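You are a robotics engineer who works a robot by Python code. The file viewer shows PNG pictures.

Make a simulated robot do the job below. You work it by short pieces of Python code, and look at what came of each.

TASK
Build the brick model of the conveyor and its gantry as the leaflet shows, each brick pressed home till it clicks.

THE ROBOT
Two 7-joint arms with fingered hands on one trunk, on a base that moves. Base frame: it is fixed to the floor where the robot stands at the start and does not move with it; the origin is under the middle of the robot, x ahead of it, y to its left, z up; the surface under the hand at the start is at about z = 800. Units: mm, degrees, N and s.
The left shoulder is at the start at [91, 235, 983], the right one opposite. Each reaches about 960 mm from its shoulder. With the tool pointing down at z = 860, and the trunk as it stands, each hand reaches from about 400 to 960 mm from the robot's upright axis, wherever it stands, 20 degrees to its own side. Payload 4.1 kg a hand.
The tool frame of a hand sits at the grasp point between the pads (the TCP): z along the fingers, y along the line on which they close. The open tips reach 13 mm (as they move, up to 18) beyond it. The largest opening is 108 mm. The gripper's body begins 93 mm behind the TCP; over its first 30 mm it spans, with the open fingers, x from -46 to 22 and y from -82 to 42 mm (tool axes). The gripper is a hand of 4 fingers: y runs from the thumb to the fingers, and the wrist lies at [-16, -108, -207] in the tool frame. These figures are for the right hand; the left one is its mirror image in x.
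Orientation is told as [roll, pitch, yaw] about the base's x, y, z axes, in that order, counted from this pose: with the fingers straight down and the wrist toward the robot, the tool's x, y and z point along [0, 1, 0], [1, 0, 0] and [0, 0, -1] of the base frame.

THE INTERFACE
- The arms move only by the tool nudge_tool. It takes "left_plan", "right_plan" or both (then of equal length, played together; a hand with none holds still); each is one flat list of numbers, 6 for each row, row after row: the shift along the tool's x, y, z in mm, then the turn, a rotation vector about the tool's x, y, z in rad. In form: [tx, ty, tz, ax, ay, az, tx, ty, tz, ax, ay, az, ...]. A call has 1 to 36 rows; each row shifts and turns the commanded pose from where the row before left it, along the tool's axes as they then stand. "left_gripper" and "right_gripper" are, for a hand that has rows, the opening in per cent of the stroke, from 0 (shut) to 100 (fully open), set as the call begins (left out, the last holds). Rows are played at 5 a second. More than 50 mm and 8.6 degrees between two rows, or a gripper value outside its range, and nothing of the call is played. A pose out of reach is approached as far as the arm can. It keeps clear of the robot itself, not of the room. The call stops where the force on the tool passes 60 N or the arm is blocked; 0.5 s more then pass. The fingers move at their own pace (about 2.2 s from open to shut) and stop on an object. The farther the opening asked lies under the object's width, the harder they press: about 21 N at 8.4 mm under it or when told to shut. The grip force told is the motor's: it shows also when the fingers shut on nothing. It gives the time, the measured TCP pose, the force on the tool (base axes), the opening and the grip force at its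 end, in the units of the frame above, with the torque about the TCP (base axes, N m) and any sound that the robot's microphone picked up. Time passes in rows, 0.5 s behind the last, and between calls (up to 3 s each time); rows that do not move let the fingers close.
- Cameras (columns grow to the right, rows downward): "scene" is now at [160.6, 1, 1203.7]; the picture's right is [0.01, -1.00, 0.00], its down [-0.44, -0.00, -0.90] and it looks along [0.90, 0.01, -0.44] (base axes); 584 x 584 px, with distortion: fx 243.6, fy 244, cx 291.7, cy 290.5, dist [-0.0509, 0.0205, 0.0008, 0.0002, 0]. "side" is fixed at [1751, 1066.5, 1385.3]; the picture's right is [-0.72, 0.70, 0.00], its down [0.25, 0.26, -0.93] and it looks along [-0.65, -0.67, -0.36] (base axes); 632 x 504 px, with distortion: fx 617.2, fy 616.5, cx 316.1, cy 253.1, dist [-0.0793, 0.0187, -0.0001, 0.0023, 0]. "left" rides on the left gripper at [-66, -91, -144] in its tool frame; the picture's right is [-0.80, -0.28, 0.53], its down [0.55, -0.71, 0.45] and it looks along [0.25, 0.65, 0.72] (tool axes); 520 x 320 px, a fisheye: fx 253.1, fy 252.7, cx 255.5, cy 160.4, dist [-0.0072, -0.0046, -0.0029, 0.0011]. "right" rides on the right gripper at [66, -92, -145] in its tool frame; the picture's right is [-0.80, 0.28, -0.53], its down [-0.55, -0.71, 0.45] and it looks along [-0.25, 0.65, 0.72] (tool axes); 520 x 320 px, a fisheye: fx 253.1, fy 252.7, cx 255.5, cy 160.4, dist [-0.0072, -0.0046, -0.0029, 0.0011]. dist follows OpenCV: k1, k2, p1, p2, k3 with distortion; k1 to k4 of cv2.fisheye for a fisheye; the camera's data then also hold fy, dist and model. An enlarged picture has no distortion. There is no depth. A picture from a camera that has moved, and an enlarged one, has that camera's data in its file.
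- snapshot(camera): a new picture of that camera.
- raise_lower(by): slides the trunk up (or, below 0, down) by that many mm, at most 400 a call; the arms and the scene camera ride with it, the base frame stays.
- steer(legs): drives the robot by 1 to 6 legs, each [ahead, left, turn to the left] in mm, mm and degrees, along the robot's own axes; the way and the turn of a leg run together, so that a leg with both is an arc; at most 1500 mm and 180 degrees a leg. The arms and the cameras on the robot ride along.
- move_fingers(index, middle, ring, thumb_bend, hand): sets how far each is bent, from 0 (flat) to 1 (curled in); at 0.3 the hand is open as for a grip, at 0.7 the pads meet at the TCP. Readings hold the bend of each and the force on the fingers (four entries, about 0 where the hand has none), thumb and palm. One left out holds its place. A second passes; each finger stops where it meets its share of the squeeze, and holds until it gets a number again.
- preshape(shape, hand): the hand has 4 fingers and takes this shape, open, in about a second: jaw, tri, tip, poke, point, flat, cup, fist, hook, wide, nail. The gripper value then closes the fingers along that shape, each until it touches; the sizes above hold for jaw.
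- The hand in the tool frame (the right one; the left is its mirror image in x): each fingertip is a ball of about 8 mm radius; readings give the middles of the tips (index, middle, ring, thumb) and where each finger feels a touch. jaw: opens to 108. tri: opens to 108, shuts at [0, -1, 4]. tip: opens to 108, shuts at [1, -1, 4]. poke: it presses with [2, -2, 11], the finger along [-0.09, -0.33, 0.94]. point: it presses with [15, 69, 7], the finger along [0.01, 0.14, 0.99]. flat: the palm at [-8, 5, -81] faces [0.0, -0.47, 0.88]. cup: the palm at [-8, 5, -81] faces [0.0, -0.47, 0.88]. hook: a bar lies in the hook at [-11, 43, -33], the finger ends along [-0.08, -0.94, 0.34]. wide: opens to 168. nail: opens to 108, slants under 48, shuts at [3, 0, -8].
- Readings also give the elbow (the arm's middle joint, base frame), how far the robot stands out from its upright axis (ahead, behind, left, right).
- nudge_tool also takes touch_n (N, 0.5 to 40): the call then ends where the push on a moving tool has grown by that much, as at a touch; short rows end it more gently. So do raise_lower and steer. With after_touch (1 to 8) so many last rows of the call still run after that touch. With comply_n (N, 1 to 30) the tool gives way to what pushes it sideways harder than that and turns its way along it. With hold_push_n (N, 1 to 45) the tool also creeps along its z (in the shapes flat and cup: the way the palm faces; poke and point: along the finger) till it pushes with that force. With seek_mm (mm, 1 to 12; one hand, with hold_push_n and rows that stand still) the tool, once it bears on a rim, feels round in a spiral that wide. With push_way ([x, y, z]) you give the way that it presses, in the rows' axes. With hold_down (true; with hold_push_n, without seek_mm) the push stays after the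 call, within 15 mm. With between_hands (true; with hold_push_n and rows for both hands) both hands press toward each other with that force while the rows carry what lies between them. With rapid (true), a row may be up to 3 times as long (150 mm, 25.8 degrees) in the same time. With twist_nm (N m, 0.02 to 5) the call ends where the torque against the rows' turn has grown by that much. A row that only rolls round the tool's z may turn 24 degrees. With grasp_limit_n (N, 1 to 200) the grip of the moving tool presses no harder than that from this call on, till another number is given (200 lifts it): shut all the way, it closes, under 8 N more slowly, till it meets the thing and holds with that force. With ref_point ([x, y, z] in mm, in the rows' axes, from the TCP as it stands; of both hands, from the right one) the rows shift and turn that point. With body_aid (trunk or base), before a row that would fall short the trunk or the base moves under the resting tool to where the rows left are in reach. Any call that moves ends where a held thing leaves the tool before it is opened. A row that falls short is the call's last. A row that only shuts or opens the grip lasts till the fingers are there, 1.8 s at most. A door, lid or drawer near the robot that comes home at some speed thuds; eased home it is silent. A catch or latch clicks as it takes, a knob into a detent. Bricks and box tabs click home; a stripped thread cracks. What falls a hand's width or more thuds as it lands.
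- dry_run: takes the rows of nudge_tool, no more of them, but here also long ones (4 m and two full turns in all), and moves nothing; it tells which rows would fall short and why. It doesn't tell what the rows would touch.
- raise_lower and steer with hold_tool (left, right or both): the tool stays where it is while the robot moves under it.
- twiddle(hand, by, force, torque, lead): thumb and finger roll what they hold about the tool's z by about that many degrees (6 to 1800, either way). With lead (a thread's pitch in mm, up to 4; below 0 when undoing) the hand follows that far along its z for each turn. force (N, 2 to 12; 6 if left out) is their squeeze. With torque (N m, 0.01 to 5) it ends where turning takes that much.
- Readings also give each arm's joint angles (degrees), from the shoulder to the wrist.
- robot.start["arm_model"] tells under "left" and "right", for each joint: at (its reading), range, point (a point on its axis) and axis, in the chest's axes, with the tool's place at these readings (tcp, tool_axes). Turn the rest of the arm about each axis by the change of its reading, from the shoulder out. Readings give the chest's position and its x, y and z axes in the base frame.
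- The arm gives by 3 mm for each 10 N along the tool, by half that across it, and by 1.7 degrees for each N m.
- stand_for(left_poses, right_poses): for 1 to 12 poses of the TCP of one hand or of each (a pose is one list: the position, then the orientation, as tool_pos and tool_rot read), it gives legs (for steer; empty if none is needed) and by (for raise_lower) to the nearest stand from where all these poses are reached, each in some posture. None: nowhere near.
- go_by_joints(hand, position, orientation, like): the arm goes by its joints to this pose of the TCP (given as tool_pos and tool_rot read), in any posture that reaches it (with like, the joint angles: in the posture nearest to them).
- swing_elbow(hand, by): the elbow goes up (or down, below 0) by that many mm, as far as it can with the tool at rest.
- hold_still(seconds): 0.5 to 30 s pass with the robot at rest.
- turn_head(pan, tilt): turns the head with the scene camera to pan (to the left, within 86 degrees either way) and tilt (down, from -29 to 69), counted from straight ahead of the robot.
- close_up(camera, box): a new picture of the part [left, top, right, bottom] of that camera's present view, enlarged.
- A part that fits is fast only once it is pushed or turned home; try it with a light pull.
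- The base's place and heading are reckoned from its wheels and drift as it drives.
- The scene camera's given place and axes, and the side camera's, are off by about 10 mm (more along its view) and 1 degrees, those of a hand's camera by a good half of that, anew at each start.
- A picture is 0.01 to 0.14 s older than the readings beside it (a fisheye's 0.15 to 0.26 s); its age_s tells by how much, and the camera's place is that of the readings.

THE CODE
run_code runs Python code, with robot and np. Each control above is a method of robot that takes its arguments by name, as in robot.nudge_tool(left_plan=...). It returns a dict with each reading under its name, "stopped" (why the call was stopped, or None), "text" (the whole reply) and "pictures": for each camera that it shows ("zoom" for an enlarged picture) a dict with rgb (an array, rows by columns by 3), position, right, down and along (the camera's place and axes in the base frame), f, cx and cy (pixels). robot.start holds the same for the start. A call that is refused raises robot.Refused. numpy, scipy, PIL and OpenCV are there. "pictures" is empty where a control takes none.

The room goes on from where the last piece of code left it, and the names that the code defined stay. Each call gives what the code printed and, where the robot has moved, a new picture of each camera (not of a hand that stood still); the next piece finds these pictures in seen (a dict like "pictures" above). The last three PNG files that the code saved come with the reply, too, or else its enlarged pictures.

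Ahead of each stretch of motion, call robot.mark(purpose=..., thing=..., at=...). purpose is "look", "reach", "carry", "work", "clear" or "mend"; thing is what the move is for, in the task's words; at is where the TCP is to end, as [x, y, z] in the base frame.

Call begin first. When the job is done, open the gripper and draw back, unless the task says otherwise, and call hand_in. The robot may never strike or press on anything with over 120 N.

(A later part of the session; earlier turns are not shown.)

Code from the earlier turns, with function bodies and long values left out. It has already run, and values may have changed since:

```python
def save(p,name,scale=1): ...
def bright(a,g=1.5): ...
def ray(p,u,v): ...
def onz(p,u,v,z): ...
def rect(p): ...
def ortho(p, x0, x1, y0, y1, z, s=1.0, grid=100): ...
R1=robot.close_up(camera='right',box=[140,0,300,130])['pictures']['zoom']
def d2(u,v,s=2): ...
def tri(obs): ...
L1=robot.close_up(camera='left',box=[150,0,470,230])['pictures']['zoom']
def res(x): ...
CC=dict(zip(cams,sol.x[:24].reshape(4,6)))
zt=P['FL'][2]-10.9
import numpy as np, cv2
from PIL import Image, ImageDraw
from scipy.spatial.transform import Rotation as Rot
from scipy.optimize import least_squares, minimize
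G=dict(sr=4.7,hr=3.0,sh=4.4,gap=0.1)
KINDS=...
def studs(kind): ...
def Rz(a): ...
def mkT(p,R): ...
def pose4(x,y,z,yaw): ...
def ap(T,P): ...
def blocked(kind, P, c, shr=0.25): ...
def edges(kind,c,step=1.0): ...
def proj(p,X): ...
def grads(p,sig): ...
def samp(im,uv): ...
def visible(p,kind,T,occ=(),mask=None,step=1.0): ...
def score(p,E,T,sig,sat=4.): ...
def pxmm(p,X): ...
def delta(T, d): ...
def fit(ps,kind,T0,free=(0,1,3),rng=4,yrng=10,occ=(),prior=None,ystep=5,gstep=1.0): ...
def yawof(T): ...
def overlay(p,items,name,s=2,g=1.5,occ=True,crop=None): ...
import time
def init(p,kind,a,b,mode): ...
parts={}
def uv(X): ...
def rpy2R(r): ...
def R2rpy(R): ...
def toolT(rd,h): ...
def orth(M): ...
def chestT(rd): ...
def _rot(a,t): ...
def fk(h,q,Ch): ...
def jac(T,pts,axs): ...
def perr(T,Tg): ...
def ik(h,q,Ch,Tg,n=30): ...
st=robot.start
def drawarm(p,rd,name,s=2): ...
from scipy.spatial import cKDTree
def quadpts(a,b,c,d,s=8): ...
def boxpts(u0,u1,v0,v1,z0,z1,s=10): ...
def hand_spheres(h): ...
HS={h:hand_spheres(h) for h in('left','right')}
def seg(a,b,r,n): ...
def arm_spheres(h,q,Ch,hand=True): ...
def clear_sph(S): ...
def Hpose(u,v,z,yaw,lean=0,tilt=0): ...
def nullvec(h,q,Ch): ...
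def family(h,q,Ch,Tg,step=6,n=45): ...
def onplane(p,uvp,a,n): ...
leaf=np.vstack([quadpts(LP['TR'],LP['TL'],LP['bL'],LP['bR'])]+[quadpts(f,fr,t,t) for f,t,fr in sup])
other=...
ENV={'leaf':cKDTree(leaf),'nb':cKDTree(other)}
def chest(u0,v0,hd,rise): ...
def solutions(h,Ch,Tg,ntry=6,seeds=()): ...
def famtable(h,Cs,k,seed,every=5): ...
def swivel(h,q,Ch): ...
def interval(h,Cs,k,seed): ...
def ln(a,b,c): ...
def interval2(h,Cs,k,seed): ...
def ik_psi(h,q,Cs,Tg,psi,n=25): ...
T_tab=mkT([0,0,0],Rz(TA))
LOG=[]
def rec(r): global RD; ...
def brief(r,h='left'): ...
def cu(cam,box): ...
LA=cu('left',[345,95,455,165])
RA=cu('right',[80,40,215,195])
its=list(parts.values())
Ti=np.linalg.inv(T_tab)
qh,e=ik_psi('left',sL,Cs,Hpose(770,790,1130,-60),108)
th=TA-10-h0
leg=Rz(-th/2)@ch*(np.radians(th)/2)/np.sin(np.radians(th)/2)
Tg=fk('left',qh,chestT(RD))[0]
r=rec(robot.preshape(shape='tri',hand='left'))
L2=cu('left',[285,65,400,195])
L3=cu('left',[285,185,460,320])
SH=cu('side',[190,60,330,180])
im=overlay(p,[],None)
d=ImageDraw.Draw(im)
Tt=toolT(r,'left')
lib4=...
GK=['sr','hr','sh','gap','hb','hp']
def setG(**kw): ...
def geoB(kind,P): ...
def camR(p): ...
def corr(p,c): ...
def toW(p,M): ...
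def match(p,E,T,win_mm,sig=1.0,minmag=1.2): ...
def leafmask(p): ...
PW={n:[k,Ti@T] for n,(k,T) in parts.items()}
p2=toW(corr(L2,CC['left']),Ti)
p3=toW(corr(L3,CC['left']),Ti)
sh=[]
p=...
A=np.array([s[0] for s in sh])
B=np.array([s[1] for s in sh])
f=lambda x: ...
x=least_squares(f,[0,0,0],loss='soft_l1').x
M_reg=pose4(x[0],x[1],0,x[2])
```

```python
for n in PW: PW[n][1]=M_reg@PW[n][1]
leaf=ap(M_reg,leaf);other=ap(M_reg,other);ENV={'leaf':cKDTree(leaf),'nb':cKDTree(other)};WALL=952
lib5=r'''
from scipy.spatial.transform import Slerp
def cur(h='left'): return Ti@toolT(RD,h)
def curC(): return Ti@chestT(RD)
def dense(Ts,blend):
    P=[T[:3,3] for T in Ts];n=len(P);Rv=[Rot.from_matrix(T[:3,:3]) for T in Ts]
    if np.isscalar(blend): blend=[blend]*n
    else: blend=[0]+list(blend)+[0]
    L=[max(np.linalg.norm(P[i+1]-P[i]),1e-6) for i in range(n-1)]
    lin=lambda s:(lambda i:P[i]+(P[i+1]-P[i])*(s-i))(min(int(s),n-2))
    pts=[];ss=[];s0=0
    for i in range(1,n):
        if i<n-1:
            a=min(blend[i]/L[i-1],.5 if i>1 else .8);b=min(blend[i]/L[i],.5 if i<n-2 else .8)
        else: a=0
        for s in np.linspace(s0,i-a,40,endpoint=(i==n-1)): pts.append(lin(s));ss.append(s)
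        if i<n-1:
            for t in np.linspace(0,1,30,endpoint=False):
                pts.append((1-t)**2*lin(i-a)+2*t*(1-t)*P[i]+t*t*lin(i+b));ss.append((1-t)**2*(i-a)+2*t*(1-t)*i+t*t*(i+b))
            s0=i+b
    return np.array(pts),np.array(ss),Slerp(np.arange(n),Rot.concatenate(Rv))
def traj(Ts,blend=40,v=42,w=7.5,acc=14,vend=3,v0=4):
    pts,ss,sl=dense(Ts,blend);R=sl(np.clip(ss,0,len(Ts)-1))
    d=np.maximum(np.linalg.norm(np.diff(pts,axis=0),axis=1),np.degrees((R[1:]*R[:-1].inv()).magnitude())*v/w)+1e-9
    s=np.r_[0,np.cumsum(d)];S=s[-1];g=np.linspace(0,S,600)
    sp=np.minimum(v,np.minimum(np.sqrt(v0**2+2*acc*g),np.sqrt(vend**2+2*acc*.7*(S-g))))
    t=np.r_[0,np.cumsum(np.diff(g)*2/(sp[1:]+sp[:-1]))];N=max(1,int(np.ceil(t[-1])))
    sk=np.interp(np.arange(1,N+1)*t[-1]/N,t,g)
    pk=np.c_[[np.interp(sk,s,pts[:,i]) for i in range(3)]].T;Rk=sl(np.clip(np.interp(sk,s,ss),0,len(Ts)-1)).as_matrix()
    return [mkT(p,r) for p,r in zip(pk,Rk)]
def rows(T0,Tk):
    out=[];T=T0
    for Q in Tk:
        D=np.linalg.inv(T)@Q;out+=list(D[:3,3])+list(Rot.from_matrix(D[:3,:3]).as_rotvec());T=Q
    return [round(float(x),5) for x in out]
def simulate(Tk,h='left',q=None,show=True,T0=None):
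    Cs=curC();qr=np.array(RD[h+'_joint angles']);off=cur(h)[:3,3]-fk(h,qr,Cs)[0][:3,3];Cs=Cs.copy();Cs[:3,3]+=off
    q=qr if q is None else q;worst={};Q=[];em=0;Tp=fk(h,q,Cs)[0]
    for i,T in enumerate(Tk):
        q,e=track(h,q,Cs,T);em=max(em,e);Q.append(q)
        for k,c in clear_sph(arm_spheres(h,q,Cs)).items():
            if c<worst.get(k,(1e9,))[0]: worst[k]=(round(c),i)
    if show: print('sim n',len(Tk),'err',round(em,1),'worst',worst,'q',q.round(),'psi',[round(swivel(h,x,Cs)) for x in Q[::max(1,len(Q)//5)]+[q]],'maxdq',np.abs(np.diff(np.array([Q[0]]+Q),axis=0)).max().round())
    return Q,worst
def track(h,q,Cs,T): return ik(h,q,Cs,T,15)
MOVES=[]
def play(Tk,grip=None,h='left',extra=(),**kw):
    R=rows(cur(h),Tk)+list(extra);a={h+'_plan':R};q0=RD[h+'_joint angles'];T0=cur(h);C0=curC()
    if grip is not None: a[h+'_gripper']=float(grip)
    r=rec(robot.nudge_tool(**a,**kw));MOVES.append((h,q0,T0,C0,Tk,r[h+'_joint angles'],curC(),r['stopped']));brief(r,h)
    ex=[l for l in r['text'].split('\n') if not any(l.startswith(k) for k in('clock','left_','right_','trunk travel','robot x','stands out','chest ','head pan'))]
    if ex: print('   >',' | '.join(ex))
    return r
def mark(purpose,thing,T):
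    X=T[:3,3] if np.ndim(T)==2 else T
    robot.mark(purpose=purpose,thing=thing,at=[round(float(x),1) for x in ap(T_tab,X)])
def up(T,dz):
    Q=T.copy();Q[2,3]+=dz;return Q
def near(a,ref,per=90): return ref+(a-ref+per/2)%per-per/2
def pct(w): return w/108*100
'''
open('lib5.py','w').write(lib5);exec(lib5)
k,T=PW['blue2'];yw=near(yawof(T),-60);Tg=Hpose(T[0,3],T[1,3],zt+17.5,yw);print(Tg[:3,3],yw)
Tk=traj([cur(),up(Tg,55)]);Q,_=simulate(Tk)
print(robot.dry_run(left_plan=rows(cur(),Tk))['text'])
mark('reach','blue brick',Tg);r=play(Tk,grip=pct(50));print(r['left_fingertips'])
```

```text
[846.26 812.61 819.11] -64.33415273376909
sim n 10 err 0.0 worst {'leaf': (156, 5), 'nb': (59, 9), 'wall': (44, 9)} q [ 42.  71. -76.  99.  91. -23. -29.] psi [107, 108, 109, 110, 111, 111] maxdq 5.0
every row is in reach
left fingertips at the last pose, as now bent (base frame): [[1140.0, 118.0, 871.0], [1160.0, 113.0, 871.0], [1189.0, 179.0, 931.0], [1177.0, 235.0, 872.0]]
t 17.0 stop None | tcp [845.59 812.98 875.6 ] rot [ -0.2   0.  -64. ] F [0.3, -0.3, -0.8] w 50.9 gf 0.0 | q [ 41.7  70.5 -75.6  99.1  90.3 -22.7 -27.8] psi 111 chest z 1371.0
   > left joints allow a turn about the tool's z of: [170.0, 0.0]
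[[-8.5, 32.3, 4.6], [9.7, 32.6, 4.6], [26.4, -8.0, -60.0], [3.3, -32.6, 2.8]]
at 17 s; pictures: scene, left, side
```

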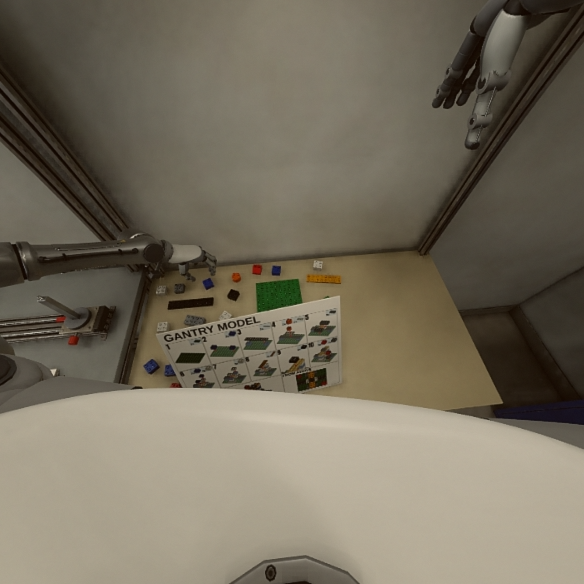

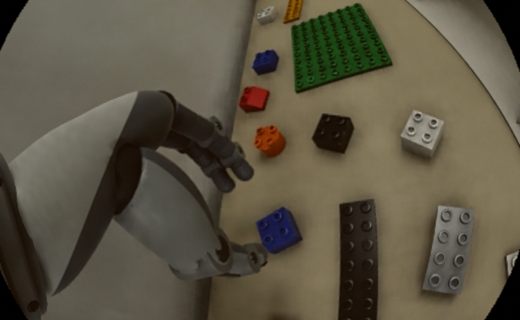

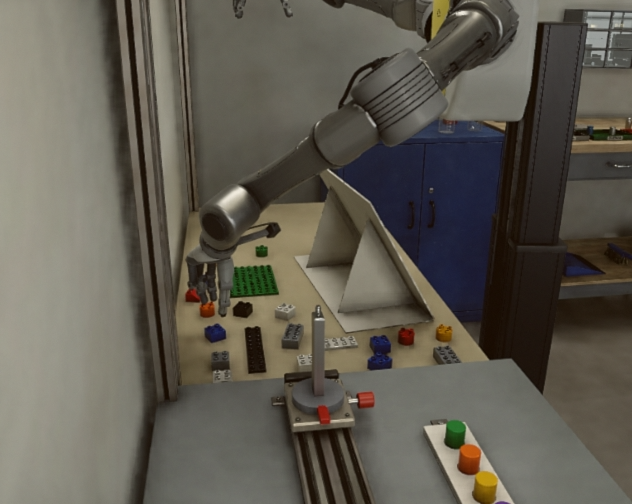

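```python
lib6=r'''
SHOTS=[]   # each: dict(cam, pics(raw, in W), items(names), pose)
def shot(cam,boxes,keep=True,names=None):
    s=dict(cam=cam,pics=[toW(cu(cam,b),Ti) for b in boxes],names=names,c=np.zeros(6),tool=cur('left'),tips=np.array(RD['left_fingertips']),held=None)
    if keep: SHOTS.append(s)
    return s
def cp(s,p): return corr(corr(p,CC[s['cam']]),s['c'])
def ba(shots,iters=(1.5,1.2,.8,.6,.5),geo=True,fixz=None,verbose=True,free=None,camfree=True):
    global zt
    free=free or list(PW);cams=sorted({s['cam'] for s in shots});idx={};n=0
    for key,m in [(c,6) for c in cams]+[(('s',i),6) for i in range(len(shots))]+[(k,3) for k in free]+[('z',1),('G',6)]: idx[key]=np.arange(n,n+m);n+=m
    for win in iters:
        H=np.zeros((n,n));b=np.zeros(n);stat=[]
        for si,s in enumerate(shots):
            ss=[]
            for p0 in s['pics']:
                p=cp(s,p0);items=s.get('items') or PW
                for nm in (s['names'] or list(items)):
                    k,T=items[nm] if nm in s.get('own',()) else PW[nm]
                    if ((T[:3,3]-p['position'])@p['along'])<30: continue
                    q=proj(p,T[:3,3])[0];Hh,Ww=p['rgb'].shape[:2];mg=KINDS[k][0]*8*pxmm(p,T[:3,3])
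                    if q[0]<-mg or q[1]<-mg or q[0]>Ww+mg or q[1]>Hh+mg: continue
                    occ=[v for o,v in items.items() if o!=nm and np.linalg.norm(v[1][:3,3]-T[:3,3])<130]
                    m=match(p,visible(p,k,T,occ,step=1.),T,win)
                    if m is None or len(m['off'])<25 or m['frac']<.3: continue
                    J=np.zeros((len(m['off']),n));Jc=np.c_[-m['g'],-np.cross(m['Xc'],m['g'])]
                    J[:,idx[s['cam']]]=Jc;J[:,idx[('s',si)]]=Jc
                    if nm in idx: J[:,idx[nm]]=np.c_[m['gw'][:,:2],np.cross(m['Pw']-T[:3,3],m['gw'])[:,2]]
                    J[:,idx['z']]=m['gw'][:,2:];J[:,idx['G']]=np.einsum('nkj,nj->nk',geoB(k,m['P']),m['gw']@T[:3,:3])
                    w=m['w']/(1+(m['off']/max(.7,.3*win*m['k']))**2)/8
                    H+=J.T@(J*w[:,None]);b+=J.T@(w*m['off']);ss.append(np.median(abs(m['off'])))
            stat.append(round(float(np.mean(ss)),2) if ss else None)
        def prior(ix,val,sig): H[ix,ix]+=1/np.array(sig)**2;b[ix]+=-np.array(val)/np.array(sig)**2
        for c in cams:
            if not camfree: prior(idx[c],np.zeros(6),[1e-4]*3+[1e-7]*3)
            elif c in('left','right'): prior(idx[c],CC[c]-CP.get(c,(np.zeros(6),))[0],CP[c][1] if c in CP else [4]*3+[.007]*3)
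            else: prior(idx[c],CC[c]*0,[30]*3+[.05]*3)
        for i,s in enumerate(shots): prior(idx[('s',i)],s['c'],s.get('sig',[.4]*3+[.0015]*3) if s['cam']!='side' else [1e-3]*3+[1e-6]*3)
        for k in free: prior(idx[k],np.zeros(3),[10,10,.2])
        prior(idx['z'],[zt-(fixz or 800)],[.1 if fixz else 3]);prior(idx['G'],np.zeros(6),[.5 if geo else 1e-5]*6)
        d=np.linalg.solve(H,b)
        for c in cams: CC[c]=CC[c]+d[idx[c]]
        for i,s in enumerate(shots): s['c']=s['c']+d[idx[('s',i)]]
        dz=d[idx['z']][0];zt+=dz
        for k in PW:
            x=d[idx[k]] if k in idx else np.zeros(3);PW[k][1]=delta(PW[k][1],[x[0],x[1],dz,np.degrees(x[2])])
        if geo: setG(**{k:G[k]+x for k,x in zip(GK,d[idx['G']])})
    if verbose:
        sd=np.sqrt(np.diag(np.linalg.inv(H)))
        print('med px',stat,'zt',round(zt,2),'+-',sd[idx['z']],{k:round(float(G[k]),2) for k in GK})
        for c in cams: print(c,CC[c][:3],np.degrees(CC[c][3:]),'+-',sd[idx[c]][:3],np.degrees(sd[idx[c]][3:]))
        print('shots',[(s['c'][:3].round(1).tolist(),np.degrees(s['c'][3:]).round(2).tolist()) for s in shots if s['cam']!='side'][-6:])
CP={}
'''
open('lib6.py','w').write(lib6);exec(lib6)
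SHOTS.append(dict(cam='left',pics=[toW(L2,Ti),toW(L3,Ti)],names=None,c=np.zeros(6)))
s=shot('left',[[230,0,400,110],[225,80,370,180],[225,175,335,285],[325,180,500,320]])
for i,p in enumerate(s['pics']):
    print(p['f'])
    if i in(0,2,3): overlay(cp(s,p),list(PW.values()),'abbc'[i]+'.png')
```

```text
579.8
822.9
1034.2
251.9
at 17 s; pictures: a.png, b.png, c.png
```

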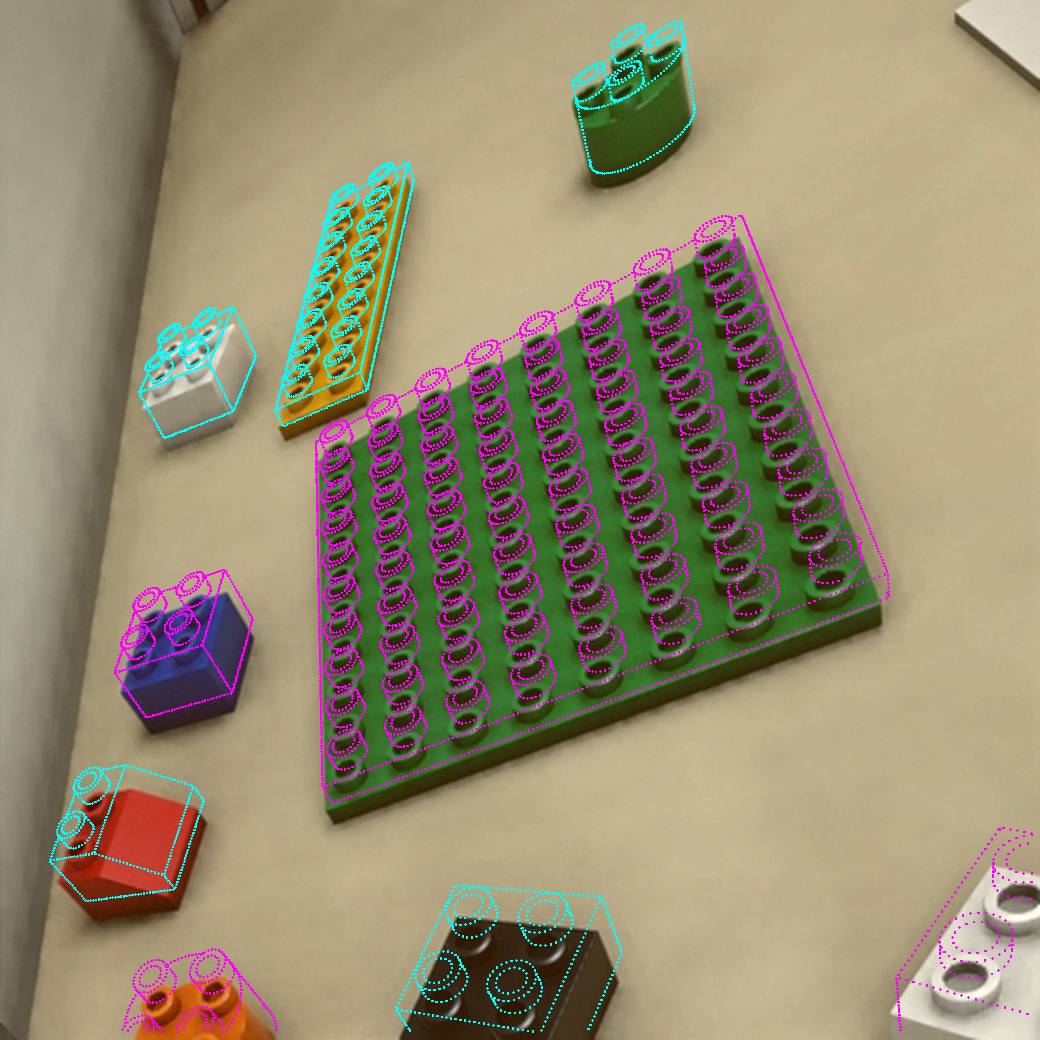

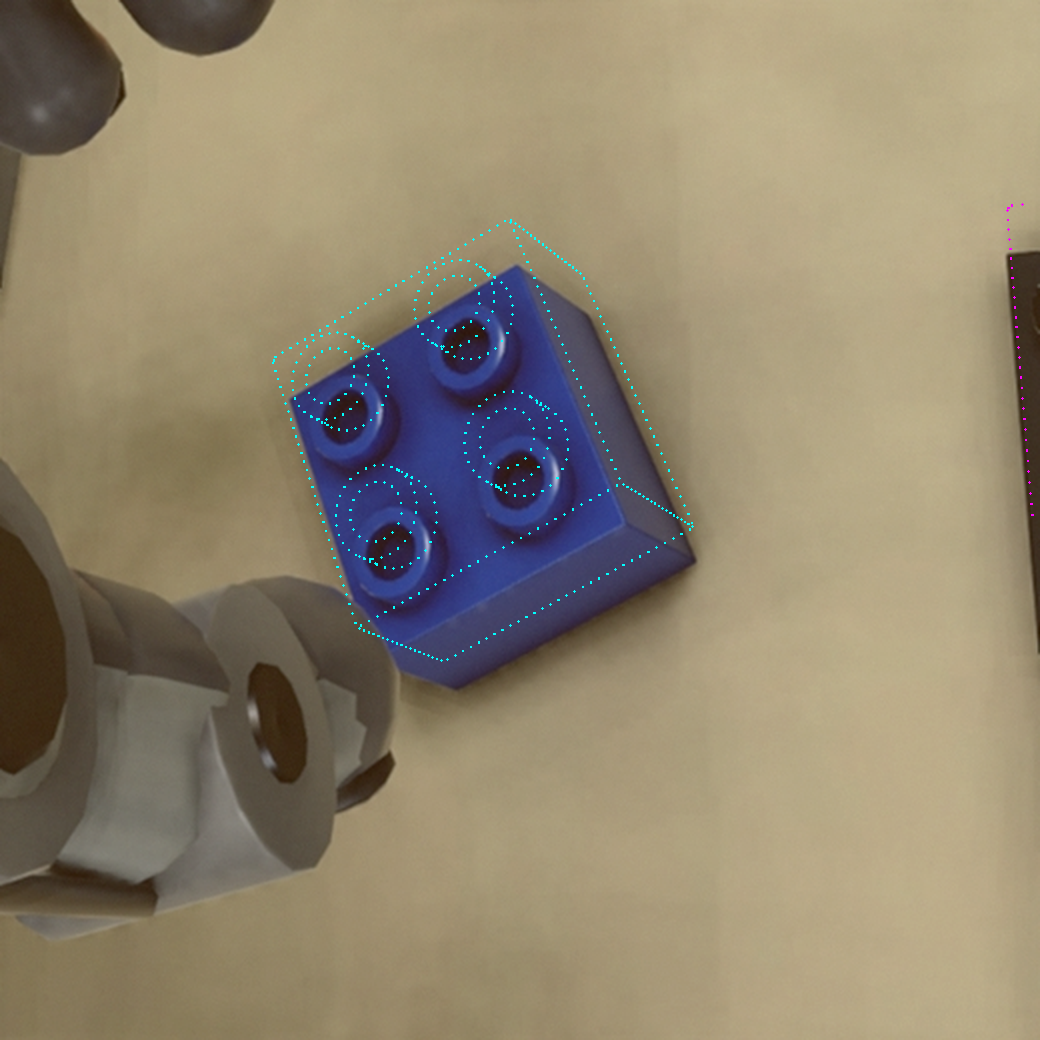

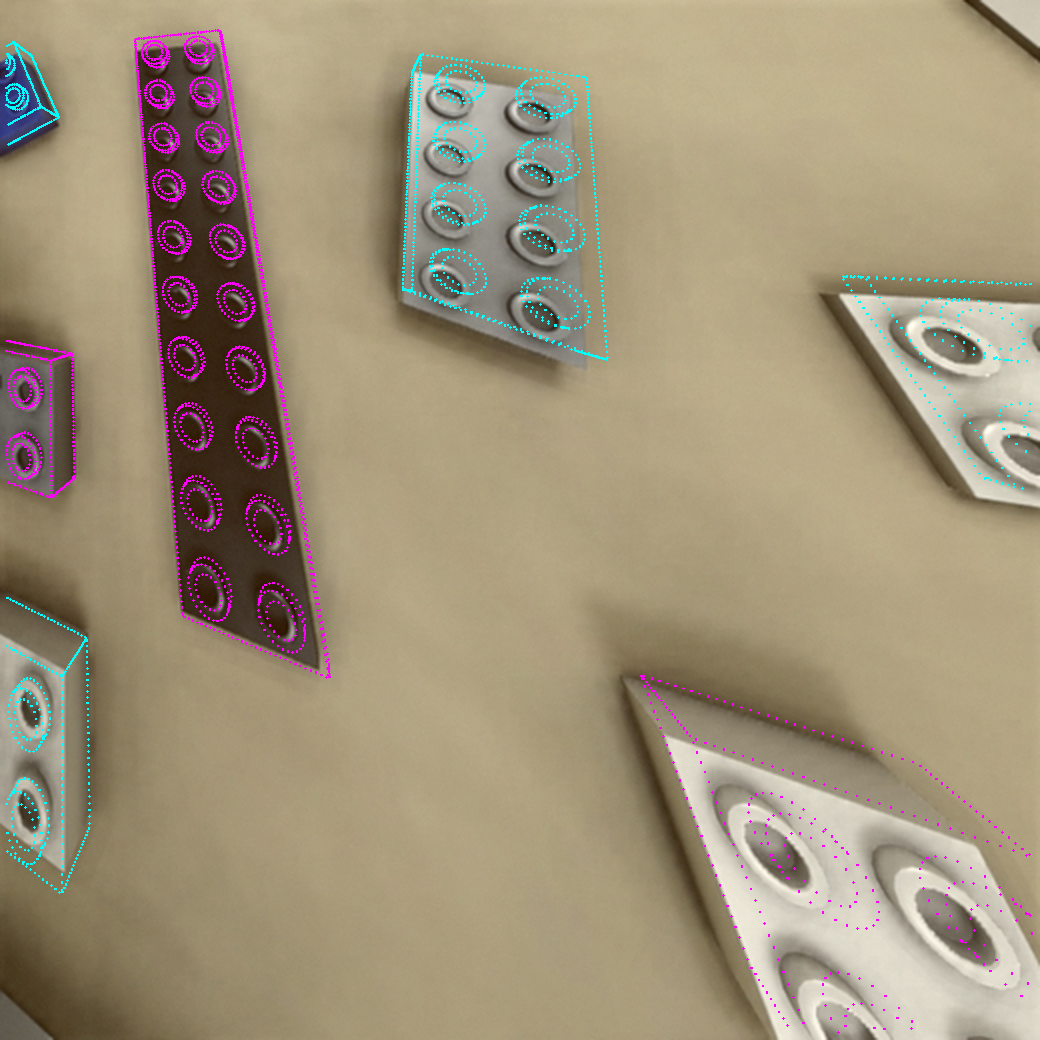

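```python
def coarse(s,plist,rng=7):
    ob=[]
    for pi,nm in plist:
        p=cp(s,s['pics'][pi]);k,T=PW[nm];Tn,sc=fit(p,k,T,rng=rng,yrng=0);h=KINDS[k][2]
        X=ap(T,[0,0,h]);ob.append((pi,X,proj(p,ap(Tn,[0,0,h]))[0]));print(nm,(Tn-T)[:2,3],round(sc,2),end='; ')
    f=lambda c:np.concatenate([(proj(corr(corr(s['pics'][pi],CC[s['cam']]),c),X)[0]-q)/s['pics'][pi]['f']*300 for pi,X,q in ob]+[c[:3]/10,c[3:]/.02])
    so=least_squares(f,s['c'],loss='soft_l1',x_scale=[1,1,1,.005,.005,.005]);s['c']=so.x;print('\n',so.x[:3],np.degrees(so.x[3:]),np.abs(so.fun[:-6]).max())
coarse(SHOTS[0],[(0,'blue1'),(0,'white1'),(0,'slope'),(0,'green'),(1,'orange'),(1,'white2'),(1,'blue2'),(1,'grey'),(1,'white4'),(1,'greyL1')],3)
coarse(SHOTS[1],[(0,'blue1'),(0,'white1'),(0,'slope'),(1,'orange'),(1,'black'),(2,'blue2'),(3,'grey'),(3,'white4'),(3,'greyL1')],9)
t0=time.time()
for s in SHOTS: s['sig']=[10]*3+[.02]*3
ba(SHOTS,geo=True);print(time.time()-t0)
s=SHOTS[1]
for i in(0,2,3): overlay(cp(s,s['pics'][i]),list(PW.values()),'abbc'[i]+'.png')
```

```text
blue1 [-0.28  0.79] 0.47; white1 [-0.06  0.28] 0.42; slope [-0.52  1.02] 0.51; green [ 0.29 -0.23] 0.52; orange [-0.5 -0.1] 0.44; white2 [1.24 0.54] 0.44; blue2 [-0.45 -0.33] 0.41; grey [-0.45 -1.16] 0.42; white4 [ 1.29 -0.47] 0.53; greyL1 [1.05 0.23] 0.41; 
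 [ 1.66 -3.73 -2.24] [-0.29 -0.23  0.19] 0.43071820767154995
blue1 [-2.4  11.27] 0.46; white1 [0.52 6.78] 0.22; slope [-3.29  9.79] 0.48; orange [-2.37  7.78] 0.45; black [0.33 7.99] 0.35; blue2 [-1.51  4.62] 0.34; grey [-1.05  0.21] 0.42; white4 [4.57 0.4 ] 0.41; greyL1 [4.15 5.12] 0.39; 
 [ 0.17 -8.27 -4.32] [-0.53 -0.34  0.31] 2.432185521627776
med px [0.32, 0.33] zt 800.31 +- [2.81] {'sr': 4.7, 'hr': 2.75, 'sh': 4.36, 'gap': 0.29, 'hb': 18.76, 'hp': 5.95}
left [ 1.18 -0.39  0.15] [-0.06  0.11  0.  ] +- [3.54 3.54 3.54] [0.36 0.36 0.37]
shots [([4.9, -0.3, 1.7], [-0.29, 0.47, 0.01]), ([2.5, -2.1, -0.8], [-0.2, 0.43, 0.01])]
4.608185052871704
at 17 s; pictures: a.png, b.png, c.png
```

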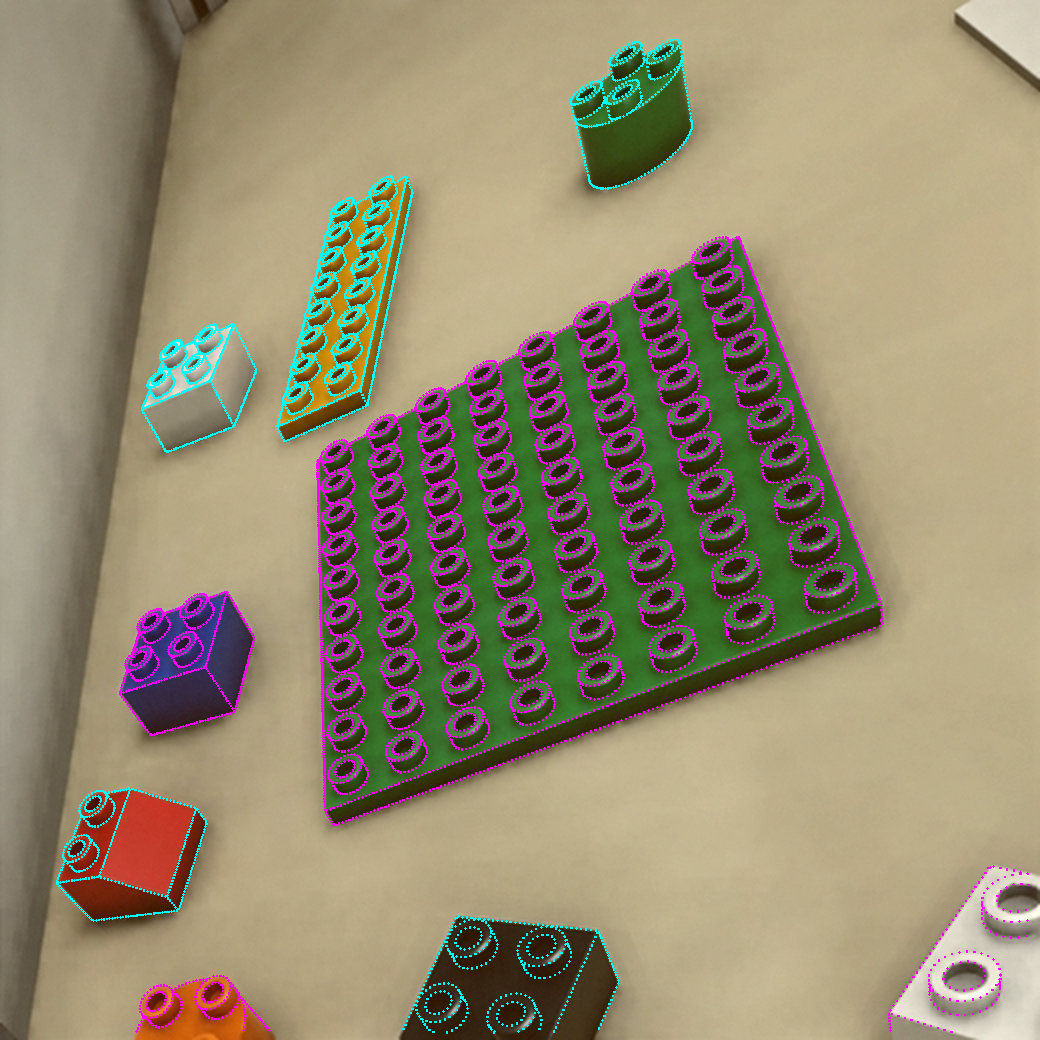

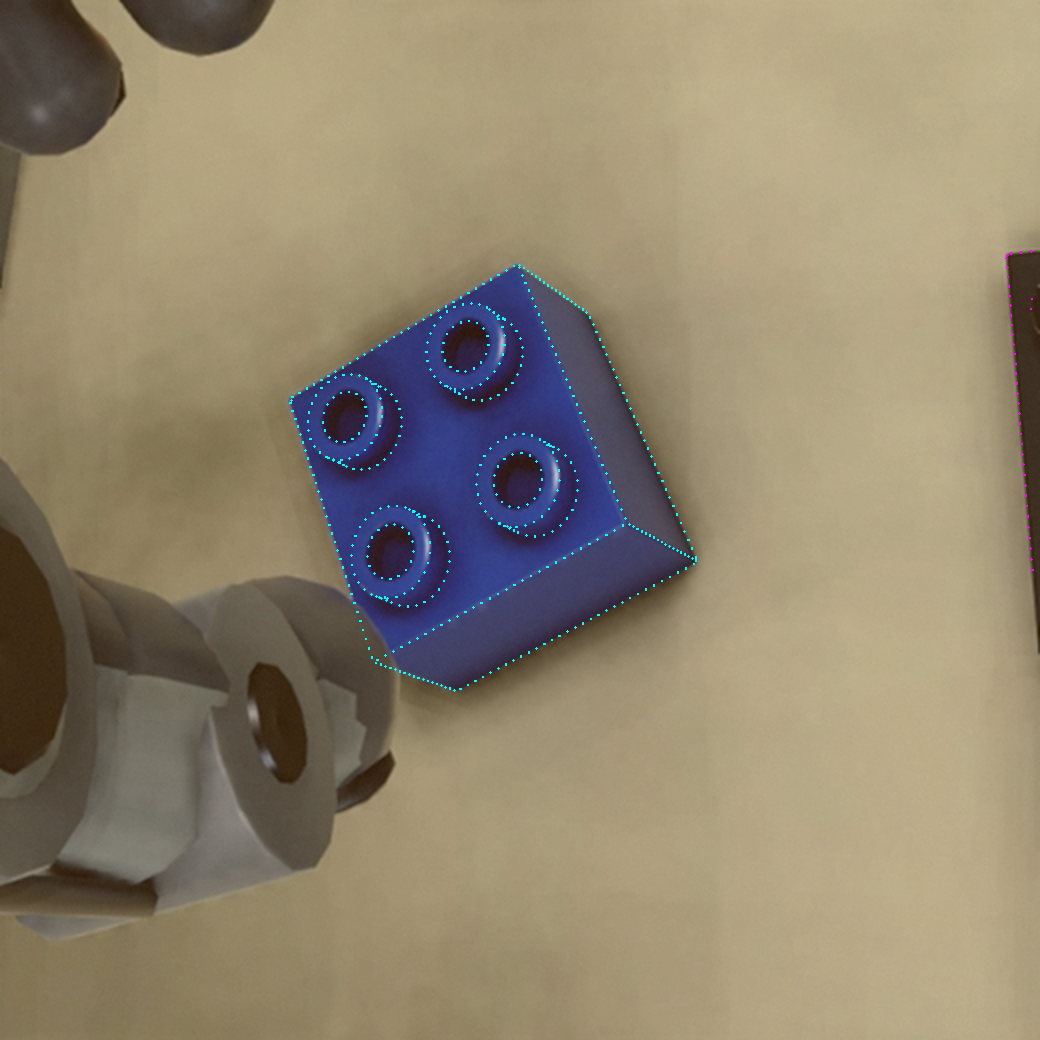

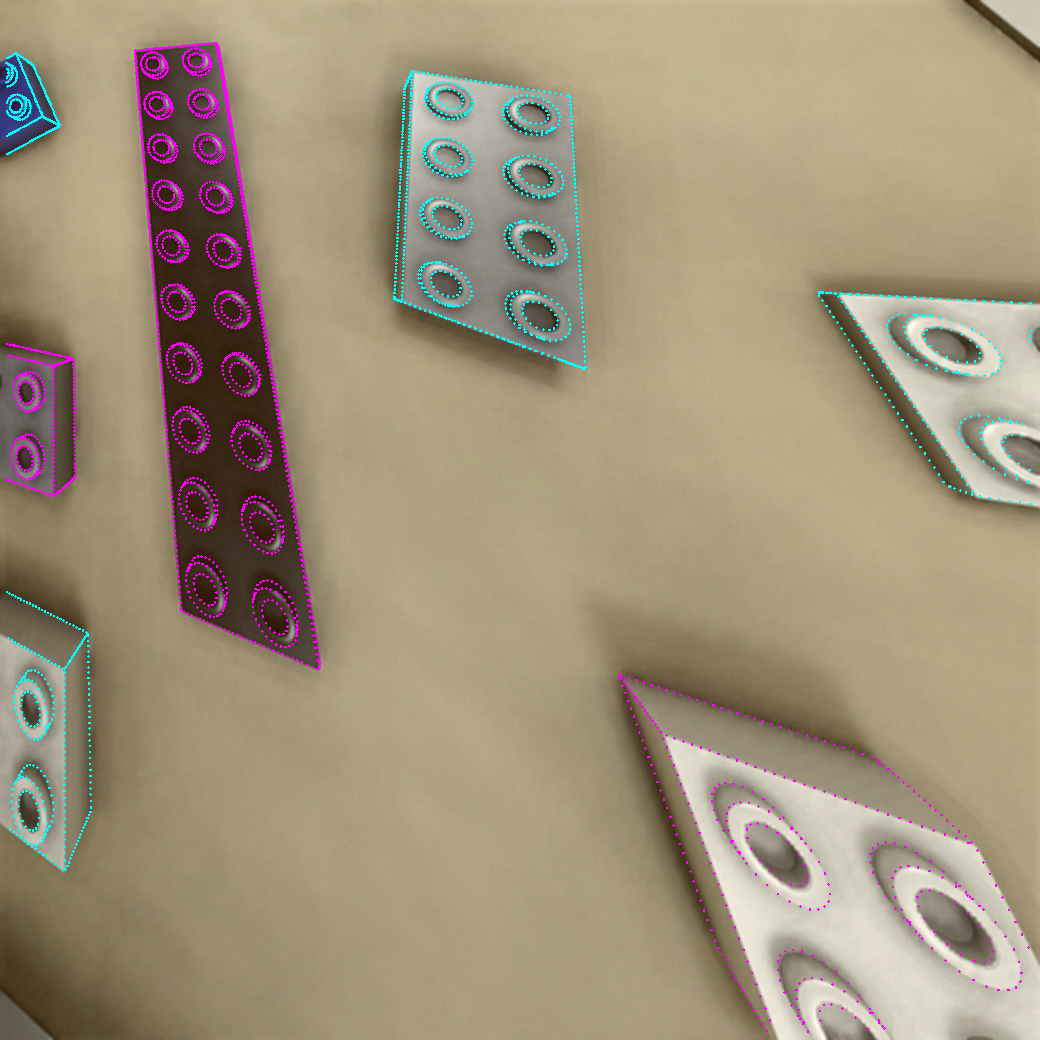

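```python
s=SHOTS[1]
FT=toW(cu('left',[195,135,285,290]),Ti);p=cp(s,FT);im=overlay(p,[],None,g=2.2);d=ImageDraw.Draw(im)
def ballpoly(p,X,r):
    a=X-p['position'];a/=np.linalg.norm(a);b=np.cross(a,[0,0,1]);b/=np.linalg.norm(b);c=np.cross(a,b);th=np.linspace(0,2*np.pi,40)
    return proj(p,X+r*(np.outer(np.cos(th),b)+np.outer(np.sin(th),c)))
for X in np.array(RD['left_fingertips'])[[0,1,3]]:
    d.line([tuple(x) for x in (ballpoly(p,ap(cur(),X),8)+.5)*2-.5],fill='red')
im.save('a.png');print(FT['f'],ap(np.linalg.inv(cur()),FT['position']),ap(np.linalg.inv(cur()),p['position']))
```

```text
763.8 [ -66.88  -92.78 -141.87] [ -71.34  -92.47 -141.51]
at 17 s; pictures: a.png
```

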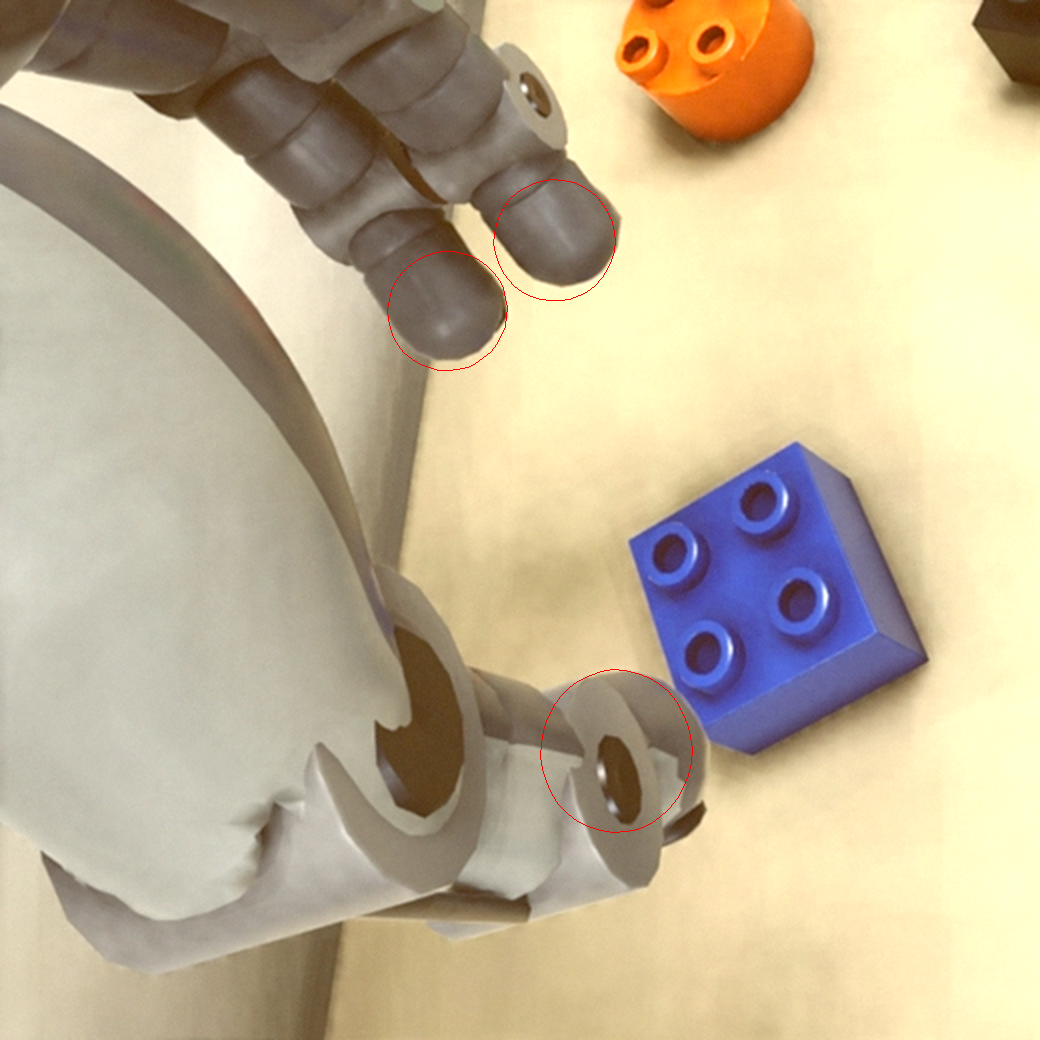

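```python
def rel(p,rd,h,W=False):
    T=toolT(rd,h);T=Ti@T if W else T
    return (np.linalg.inv(T)@mkT(p['position'],camR(p)))
for nm,p,rd,h,W_ in[('L1',L1,st,'left',0),('Ls',st['pictures']['left'],st,'left',0),('LA',LA,LOG[1],'left',0),('L2',L2,LOG[4],'left',0),('FT',FT,RD,'left',1),('seen',seen['left'],RD,'left',0),('R1',R1,st,'right',0),('RA',RA,LOG[1],'right',0)]:
    M=rel(p,rd,h,W_);print(nm,M[:3,3],Rot.from_matrix(M[:3,:3]).as_euler('xyz',degrees=True))
for i in range(3):
    r=robot.snapshot(camera='left');print(r['pictures']['left']['position'],r['text'][:300])
print([ (k,v) for k,v in seen['left'].items() if k!='rgb'])
for l in LOG:
    T=toolT(l,'left');F=fk('left',l['left_joint angles'],chestT(l))[0];print(l['clock'],T[:3,3],T[:3,3]-F[:3,3],np.degrees(Rot.from_matrix(T[:3,:3]@F[:3,:3].T).as_rotvec()),l['chest position'])
```

```text
L1 [ -64.9   -89.95 -144.74] [  32.03  -32.21 -160.53]
Ls [ -64.9   -89.95 -144.74] [  32.03  -32.21 -160.53]
LA [ -62.85  -91.55 -145.85] [  32.04  -32.11 -160.52]
L2 [ -65.81  -92.85 -144.74] [  31.96  -32.16 -160.53]
FT [ -66.88  -92.78 -141.87] [  31.89  -32.19 -160.41]
seen [ -66.88  -92.78 -141.87] [  31.89  -32.19 -160.41]
R1 [  64.85  -92.25 -144.95] [ 31.89  32.05 160.32]
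RA [  64.45  -92.15 -145.55] [ 31.93  31.97 160.46]
[1108.9  279.1 1017.7] taken
[1108.9  279.1 1017.7] taken
[1108.9  279.1 1017.7] taken
[('position', array([1108.9,  279.1, 1017.7])), ('right', array([-0.74,  0.41, -0.53])), ('down', array([ 0.65,  0.61, -0.45])), ('along', array([ 0.14, -0.68, -0.72])), ('f', 253.1), ('cx', 255.5), ('cy', 160.4), ('fy', 252.7), ('dist', array([-0.01, -0.  , -0.  ,  0.  ])), ('model', 'fisheye'), ('age_s', 0.2)]
5.5 [ 622.5  259.7 1441.7] [ 4.57 -0.33 -1.74] [0.08 0.21 0.02] [5.6, 0.3, 1369.2]
6.9 [ 622.3  258.7 1441. ] [ 4.5  -1.42 -4.  ] [ 0.06  0.29 -0.04] [5.5, 0.3, 1369.1]
9.7 [ 508.9  339.1 1139.6] [ 2.55  1.   -2.35] [ 0.09  0.12 -0.07] [5.6, 0.8, 1369.9]
13.6 [1098.2  203.4 1137.9] [ 2.09 -1.8  -4.61] [0.18 0.22 0.  ] [504.3, 321.8, 1370.8]
14.5 [1097.7  202.7 1138.5] [ 1.76 -3.33 -2.53] [ 0.24  0.22 -0.08] [503.4, 322.4, 1368.3]
17.0 [1159.6  176.9  875.6] [ 2.07 -1.53 -1.89] [0.15 0.21 0.1 ] [504.1, 320.6, 1371.0]
at 17 s; pictures: none, as the robot has not moved
```

```python
lib7=r'''
MNOM=mkT([-65.8,-91.3,-144.3],Rot.from_euler('xyz',[31.98,-32.17,-160.5],degrees=True).as_matrix())
def cmat(c): return mkT(c[:3],Rot.from_rotvec(c[3:]).as_matrix())
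def cvec(M): return np.r_[M[:3,3],Rot.from_matrix(M[:3,:3]).as_rotvec()]
def setpose(p,T):
    p['position']=T[:3,3].copy();p['right'],p['down'],p['along']=T[:3,:3].T.copy();return p
def getpose(p): return mkT(p['position'],camR(p))
def avgT(Ts): return mkT(np.mean([T[:3,3] for T in Ts],0),orth(np.mean([T[:3,:3] for T in Ts],0)))
def mount(): return MNOM@cmat(CC['left'])
def renom(s,tool):
    old=getpose(cp(s,s['pics'][0]));T=avgT([getpose(s['pics'][0])@np.linalg.inv(MNOM),tool]);s['tool']=T
    for p in s['pics']: setpose(p,T@MNOM)
    return old
def vistool(s): return s['tool']@mount()@cmat(s['c'])@np.linalg.inv(mount())
EST={'T':None}
def cur(h='left'): return EST['T'].copy() if (h=='left' and EST['T'] is not None) else Ti@toolT(RD,h)
def readT(): return Ti@toolT(RD,'left')
def shot(cam,boxes,keep=True,names=None):
    s=dict(cam=cam,pics=[toW(cu(cam,b),Ti) for b in boxes],names=names,c=np.zeros(6),tips=np.array(RD['left_fingertips']),sig=[.9]*3+[.0015]*3)
    if cam=='left': renom(s,readT())
    s['items']={k:[v[0],v[1].copy()] for k,v in PW.items()} if False else None
    if keep: SHOTS.append(s)
    return s
def play(Tk,grip=None,h='left',extra=(),**kw):
    T0=cur(h);R=rows(T0,Tk)+list(extra);a={h+'_plan':R};q0=RD[h+'_joint angles'];C0=curC()
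    if grip is not None: a[h+'_gripper']=float(grip)
    r=rec(robot.nudge_tool(**a,**kw));MOVES.append((h,q0,T0,C0,Tk,r[h+'_joint angles'],curC(),r['stopped']));brief(r,h)
    if h=='left':
        plain=r['stopped'] is None and not extra and not any(k in kw for k in('hold_push_n','comply_n','seek_mm'))
        EST['T']=(Tk[-1] if Tk else T0).copy() if plain else None
        if plain and np.linalg.norm(EST['T'][:3,3]-readT()[:3,3])>5: print('   !! off by',readT()[:3,3]-EST['T'][:3,3]);EST['T']=None
    ex=[l for l in r['text'].split('\n') if not any(l.startswith(k) for k in('clock','left_','right_','trunk travel','robot x','stands out','chest ','head pan','left joints allow'))]
    if ex: print('   >',' | '.join(ex))
    return r
'''
open('lib7.py','w').write(lib7);exec(lib7)
for s,tool in zip(SHOTS,[Ti@toolT(LOG[4],'left'),readT()]):
    old=renom(s,tool);s['c']=cvec(np.linalg.inv(s['tool']@mount())@old);s['sig']=[.9]*3+[.0015]*3
ba(SHOTS,iters=(.6,.5,.5),geo=False)
Tv=vistool(SHOTS[1]);print(Tv[:3,3],readT()[:3,3],mount()[:3,3]);print(PW['blue2'][1][:3,3],yawof(PW['blue2'][1]))
for n in PW: print(n,PW[n][1][:2,3],round(yawof(PW[n][1]),1),end='; ')
```

```text
med px [0.32, 0.34] zt 801.09 +- [2.41] {'sr': 4.7, 'hr': 2.75, 'sh': 4.36, 'gap': 0.29, 'hb': 18.76, 'hp': 5.95}
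left [ 2.62 -0.11  0.84] [-0.34  0.53 -0.01] +- [2.28 2.22 2.3 ] [0.18 0.16 0.24]
shots [([0.7, 0.6, 0.9], [-0.05, 0.02, -0.02]), ([-0.6, -0.6, -0.8], [0.04, 0.0, 0.02])]
[844.75 813.31 875.56] [845.59 812.98 875.6 ] [ -67.74  -91.42 -142.35]
[852.02 813.8  801.09] 115.41438379410181
white1 [894.41 400.98] 165.3; blue1 [886.57 560.27] 170.3; green [736.13 389.41] 127.0; orange [869.25 710.59] 172.7; black [795.34 718.69] 154.4; white2 [708.65 740.97] 142.1; blue2 [852.02 813.8 ] 115.4; grey [841.71 918.29] -179.8; white3 [838.39 982.58] 179.8; white4 [690.67 950.55] -178.5; greyL1 [704.17 845.67] -106.2; blackP [778.76 871.79] -89.6; yellowP [836.39 386.9 ] -98.4; base [779.08 557.61] -88.1; whiteP [618.28 874.55] -177.1; blue3 [546.29 900.6 ] -177.1; blue4 [555.09 961.2 ] 131.3; red [483.07 874.76] 157.0; yellow [406.84 872.03] 144.6; greyL2 [431.45 966.32] -87.7; slope [899.25 632.94] -102.9;
at 17 s; pictures: none, as the robot has not moved
```

```python
seenN=['white1','blue1','green','orange','black','white2','blue2','grey','white3','white4','greyL1','blackP','yellowP','base','whiteP','slope']
A=np.array([(Ti@parts[n][1])[:3,3] for n in seenN]);B=np.array([PW[n][1][:3,3] for n in seenN])
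f=lambda x:(ap(pose4(x[0],x[1],0,x[2]),A)-B)[:,:2].ravel()
x=least_squares(f,[0,0,0],loss='soft_l1').x;print(x,np.abs(f(x)).max());M2=pose4(x[0],x[1],0,x[2])
for n in PW:
    if n not in seenN: PW[n][1]=M2@Ti@parts[n][1];PW[n][1][2,3]=zt
D=M2@np.linalg.inv(M_reg);leaf=ap(D,leaf);other=ap(D,other);ENV={'leaf':cKDTree(leaf),'nb':cKDTree(other)};WALL=956;M_reg=M2
EST['T']=vistool(SHOTS[1])
k,T=PW['blue2'];Tg=Hpose(T[0,3],T[1,3],zt+17.5,near(yawof(T),-60))
Tk=traj([cur(),up(Tg,25),Tg],blend=15,v=25,acc=8,vend=2);simulate(Tk)
r=play(Tk)
r=play([cur()],grip=0);print(r['text'])
```

```text
[5.27 5.14 0.42] 0.896755616129667
sim n 6 err 0.0 worst {'leaf': (163, 5), 'nb': (60, 3), 'wall': (42, 3)} q [ 39.  64. -74.  89.  97. -23. -39.] psi [111, 111, 110, 110, 110, 110, 110] maxdq 3.0
t 18.5 stop None | tcp [852.93 813.51 818.  ] rot [  0.3   0.  -64.7] F [0.1, 0.0, 0.9] w 50.9 gf 0.0 | q [ 38.8  63.5 -73.8  89.1  95.4 -22.8 -38.1] psi 109 chest z 1371.0
t 20.0 stop None | tcp [853.16 813.18 817.8 ] rot [  0.3   0.  -64.7] F [0.7, 0.6, 0.2] w 29.4 gf 20.7 | q [ 38.8  63.4 -73.8  89.   95.4 -22.8 -38.1] psi 109 chest z 1371.0
clock: 20.0
left_tool_pos: [1165.9, 172.7, 817.8]
left_tool_rot: [0.3, 0.0, -99.9]
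left_wrist_force: [0.7, 0.6, 0.2]
left_mean force: [-0.07, -0.04, 0.2]
left_ft_torque: [0.02, 0.03, -0.05]
left_grip_width: 29.4
left_finger_force: 20.7
left_shape: tri
left_bend: [0.62, 0.61, 0.95, 0.57]
left_finger forces: [3.6, 2.4, 0.0, 0.0, 6.0, 0.0]
left_fingertips: [[-8.2, 19.0, 4.1], [8.9, 20.1, 4.3], [26.9, -7.0, -59.7], [2.0, -24.3, 2.6]]
left_touch: [[-9.5, 12.3, 3.9], [9.9, 13.8, 4.8], -, [0.9, -17.4, 3.1]]
left_joint angles: [38.8, 63.4, -73.8, 89.0, 95.4, -22.8, -38.1]
left_elbow: [1077.5, 518.9, 1245.5]
right_tool_pos: [735.3, -186.6, 1393.5]
right_tool_rot: [0.0, 0.0, -45.0]
right_wrist_force: [0.3, -0.3, 0.4]
right_mean force: [0.04, -0.1, -0.14]
right_ft_torque: [0.01, -0.01, 0.03]
right_grip_width: 107.9
right_finger_force: 0.1
right_shape: jaw
right_bend: [0.3, 0.3, 0.3, 0.3]
right_finger forces: [0.0, 0.1, 0.0, 0.0, 0.1, 0.0]
right_fingertips: [[9.1, 61.4, 3.8], [-9.9, 62.3, 3.7], [-28.7, 62.0, 0.3], [-7.1, -61.2, 1.7]]
right_joint angles: [84.2, 68.6, -38.8, 114.1, -99.9, 101.9, -119.8]
right_elbow: [384.8, -281.6, 1474.4]
left joints allow a turn about the tool's z of: [160.0, 0.0]
trunk travel left (down, up): [-876.0, 64.0]
robot x, y, heading: [499.7, 324.3, -45.0]
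stands out: [639.0, 289.0, 618.0, 585.0]
chest position: [504.0, 320.8, 1371.0]
chest axes: [[0.7062, -0.708, -0.0038], [0.708, 0.7062, -0.0005], [0.003, -0.0023, 1.0]]
head pan, tilt: [4.9, 58.0]
at 20 s; pictures: scene, left, side
```

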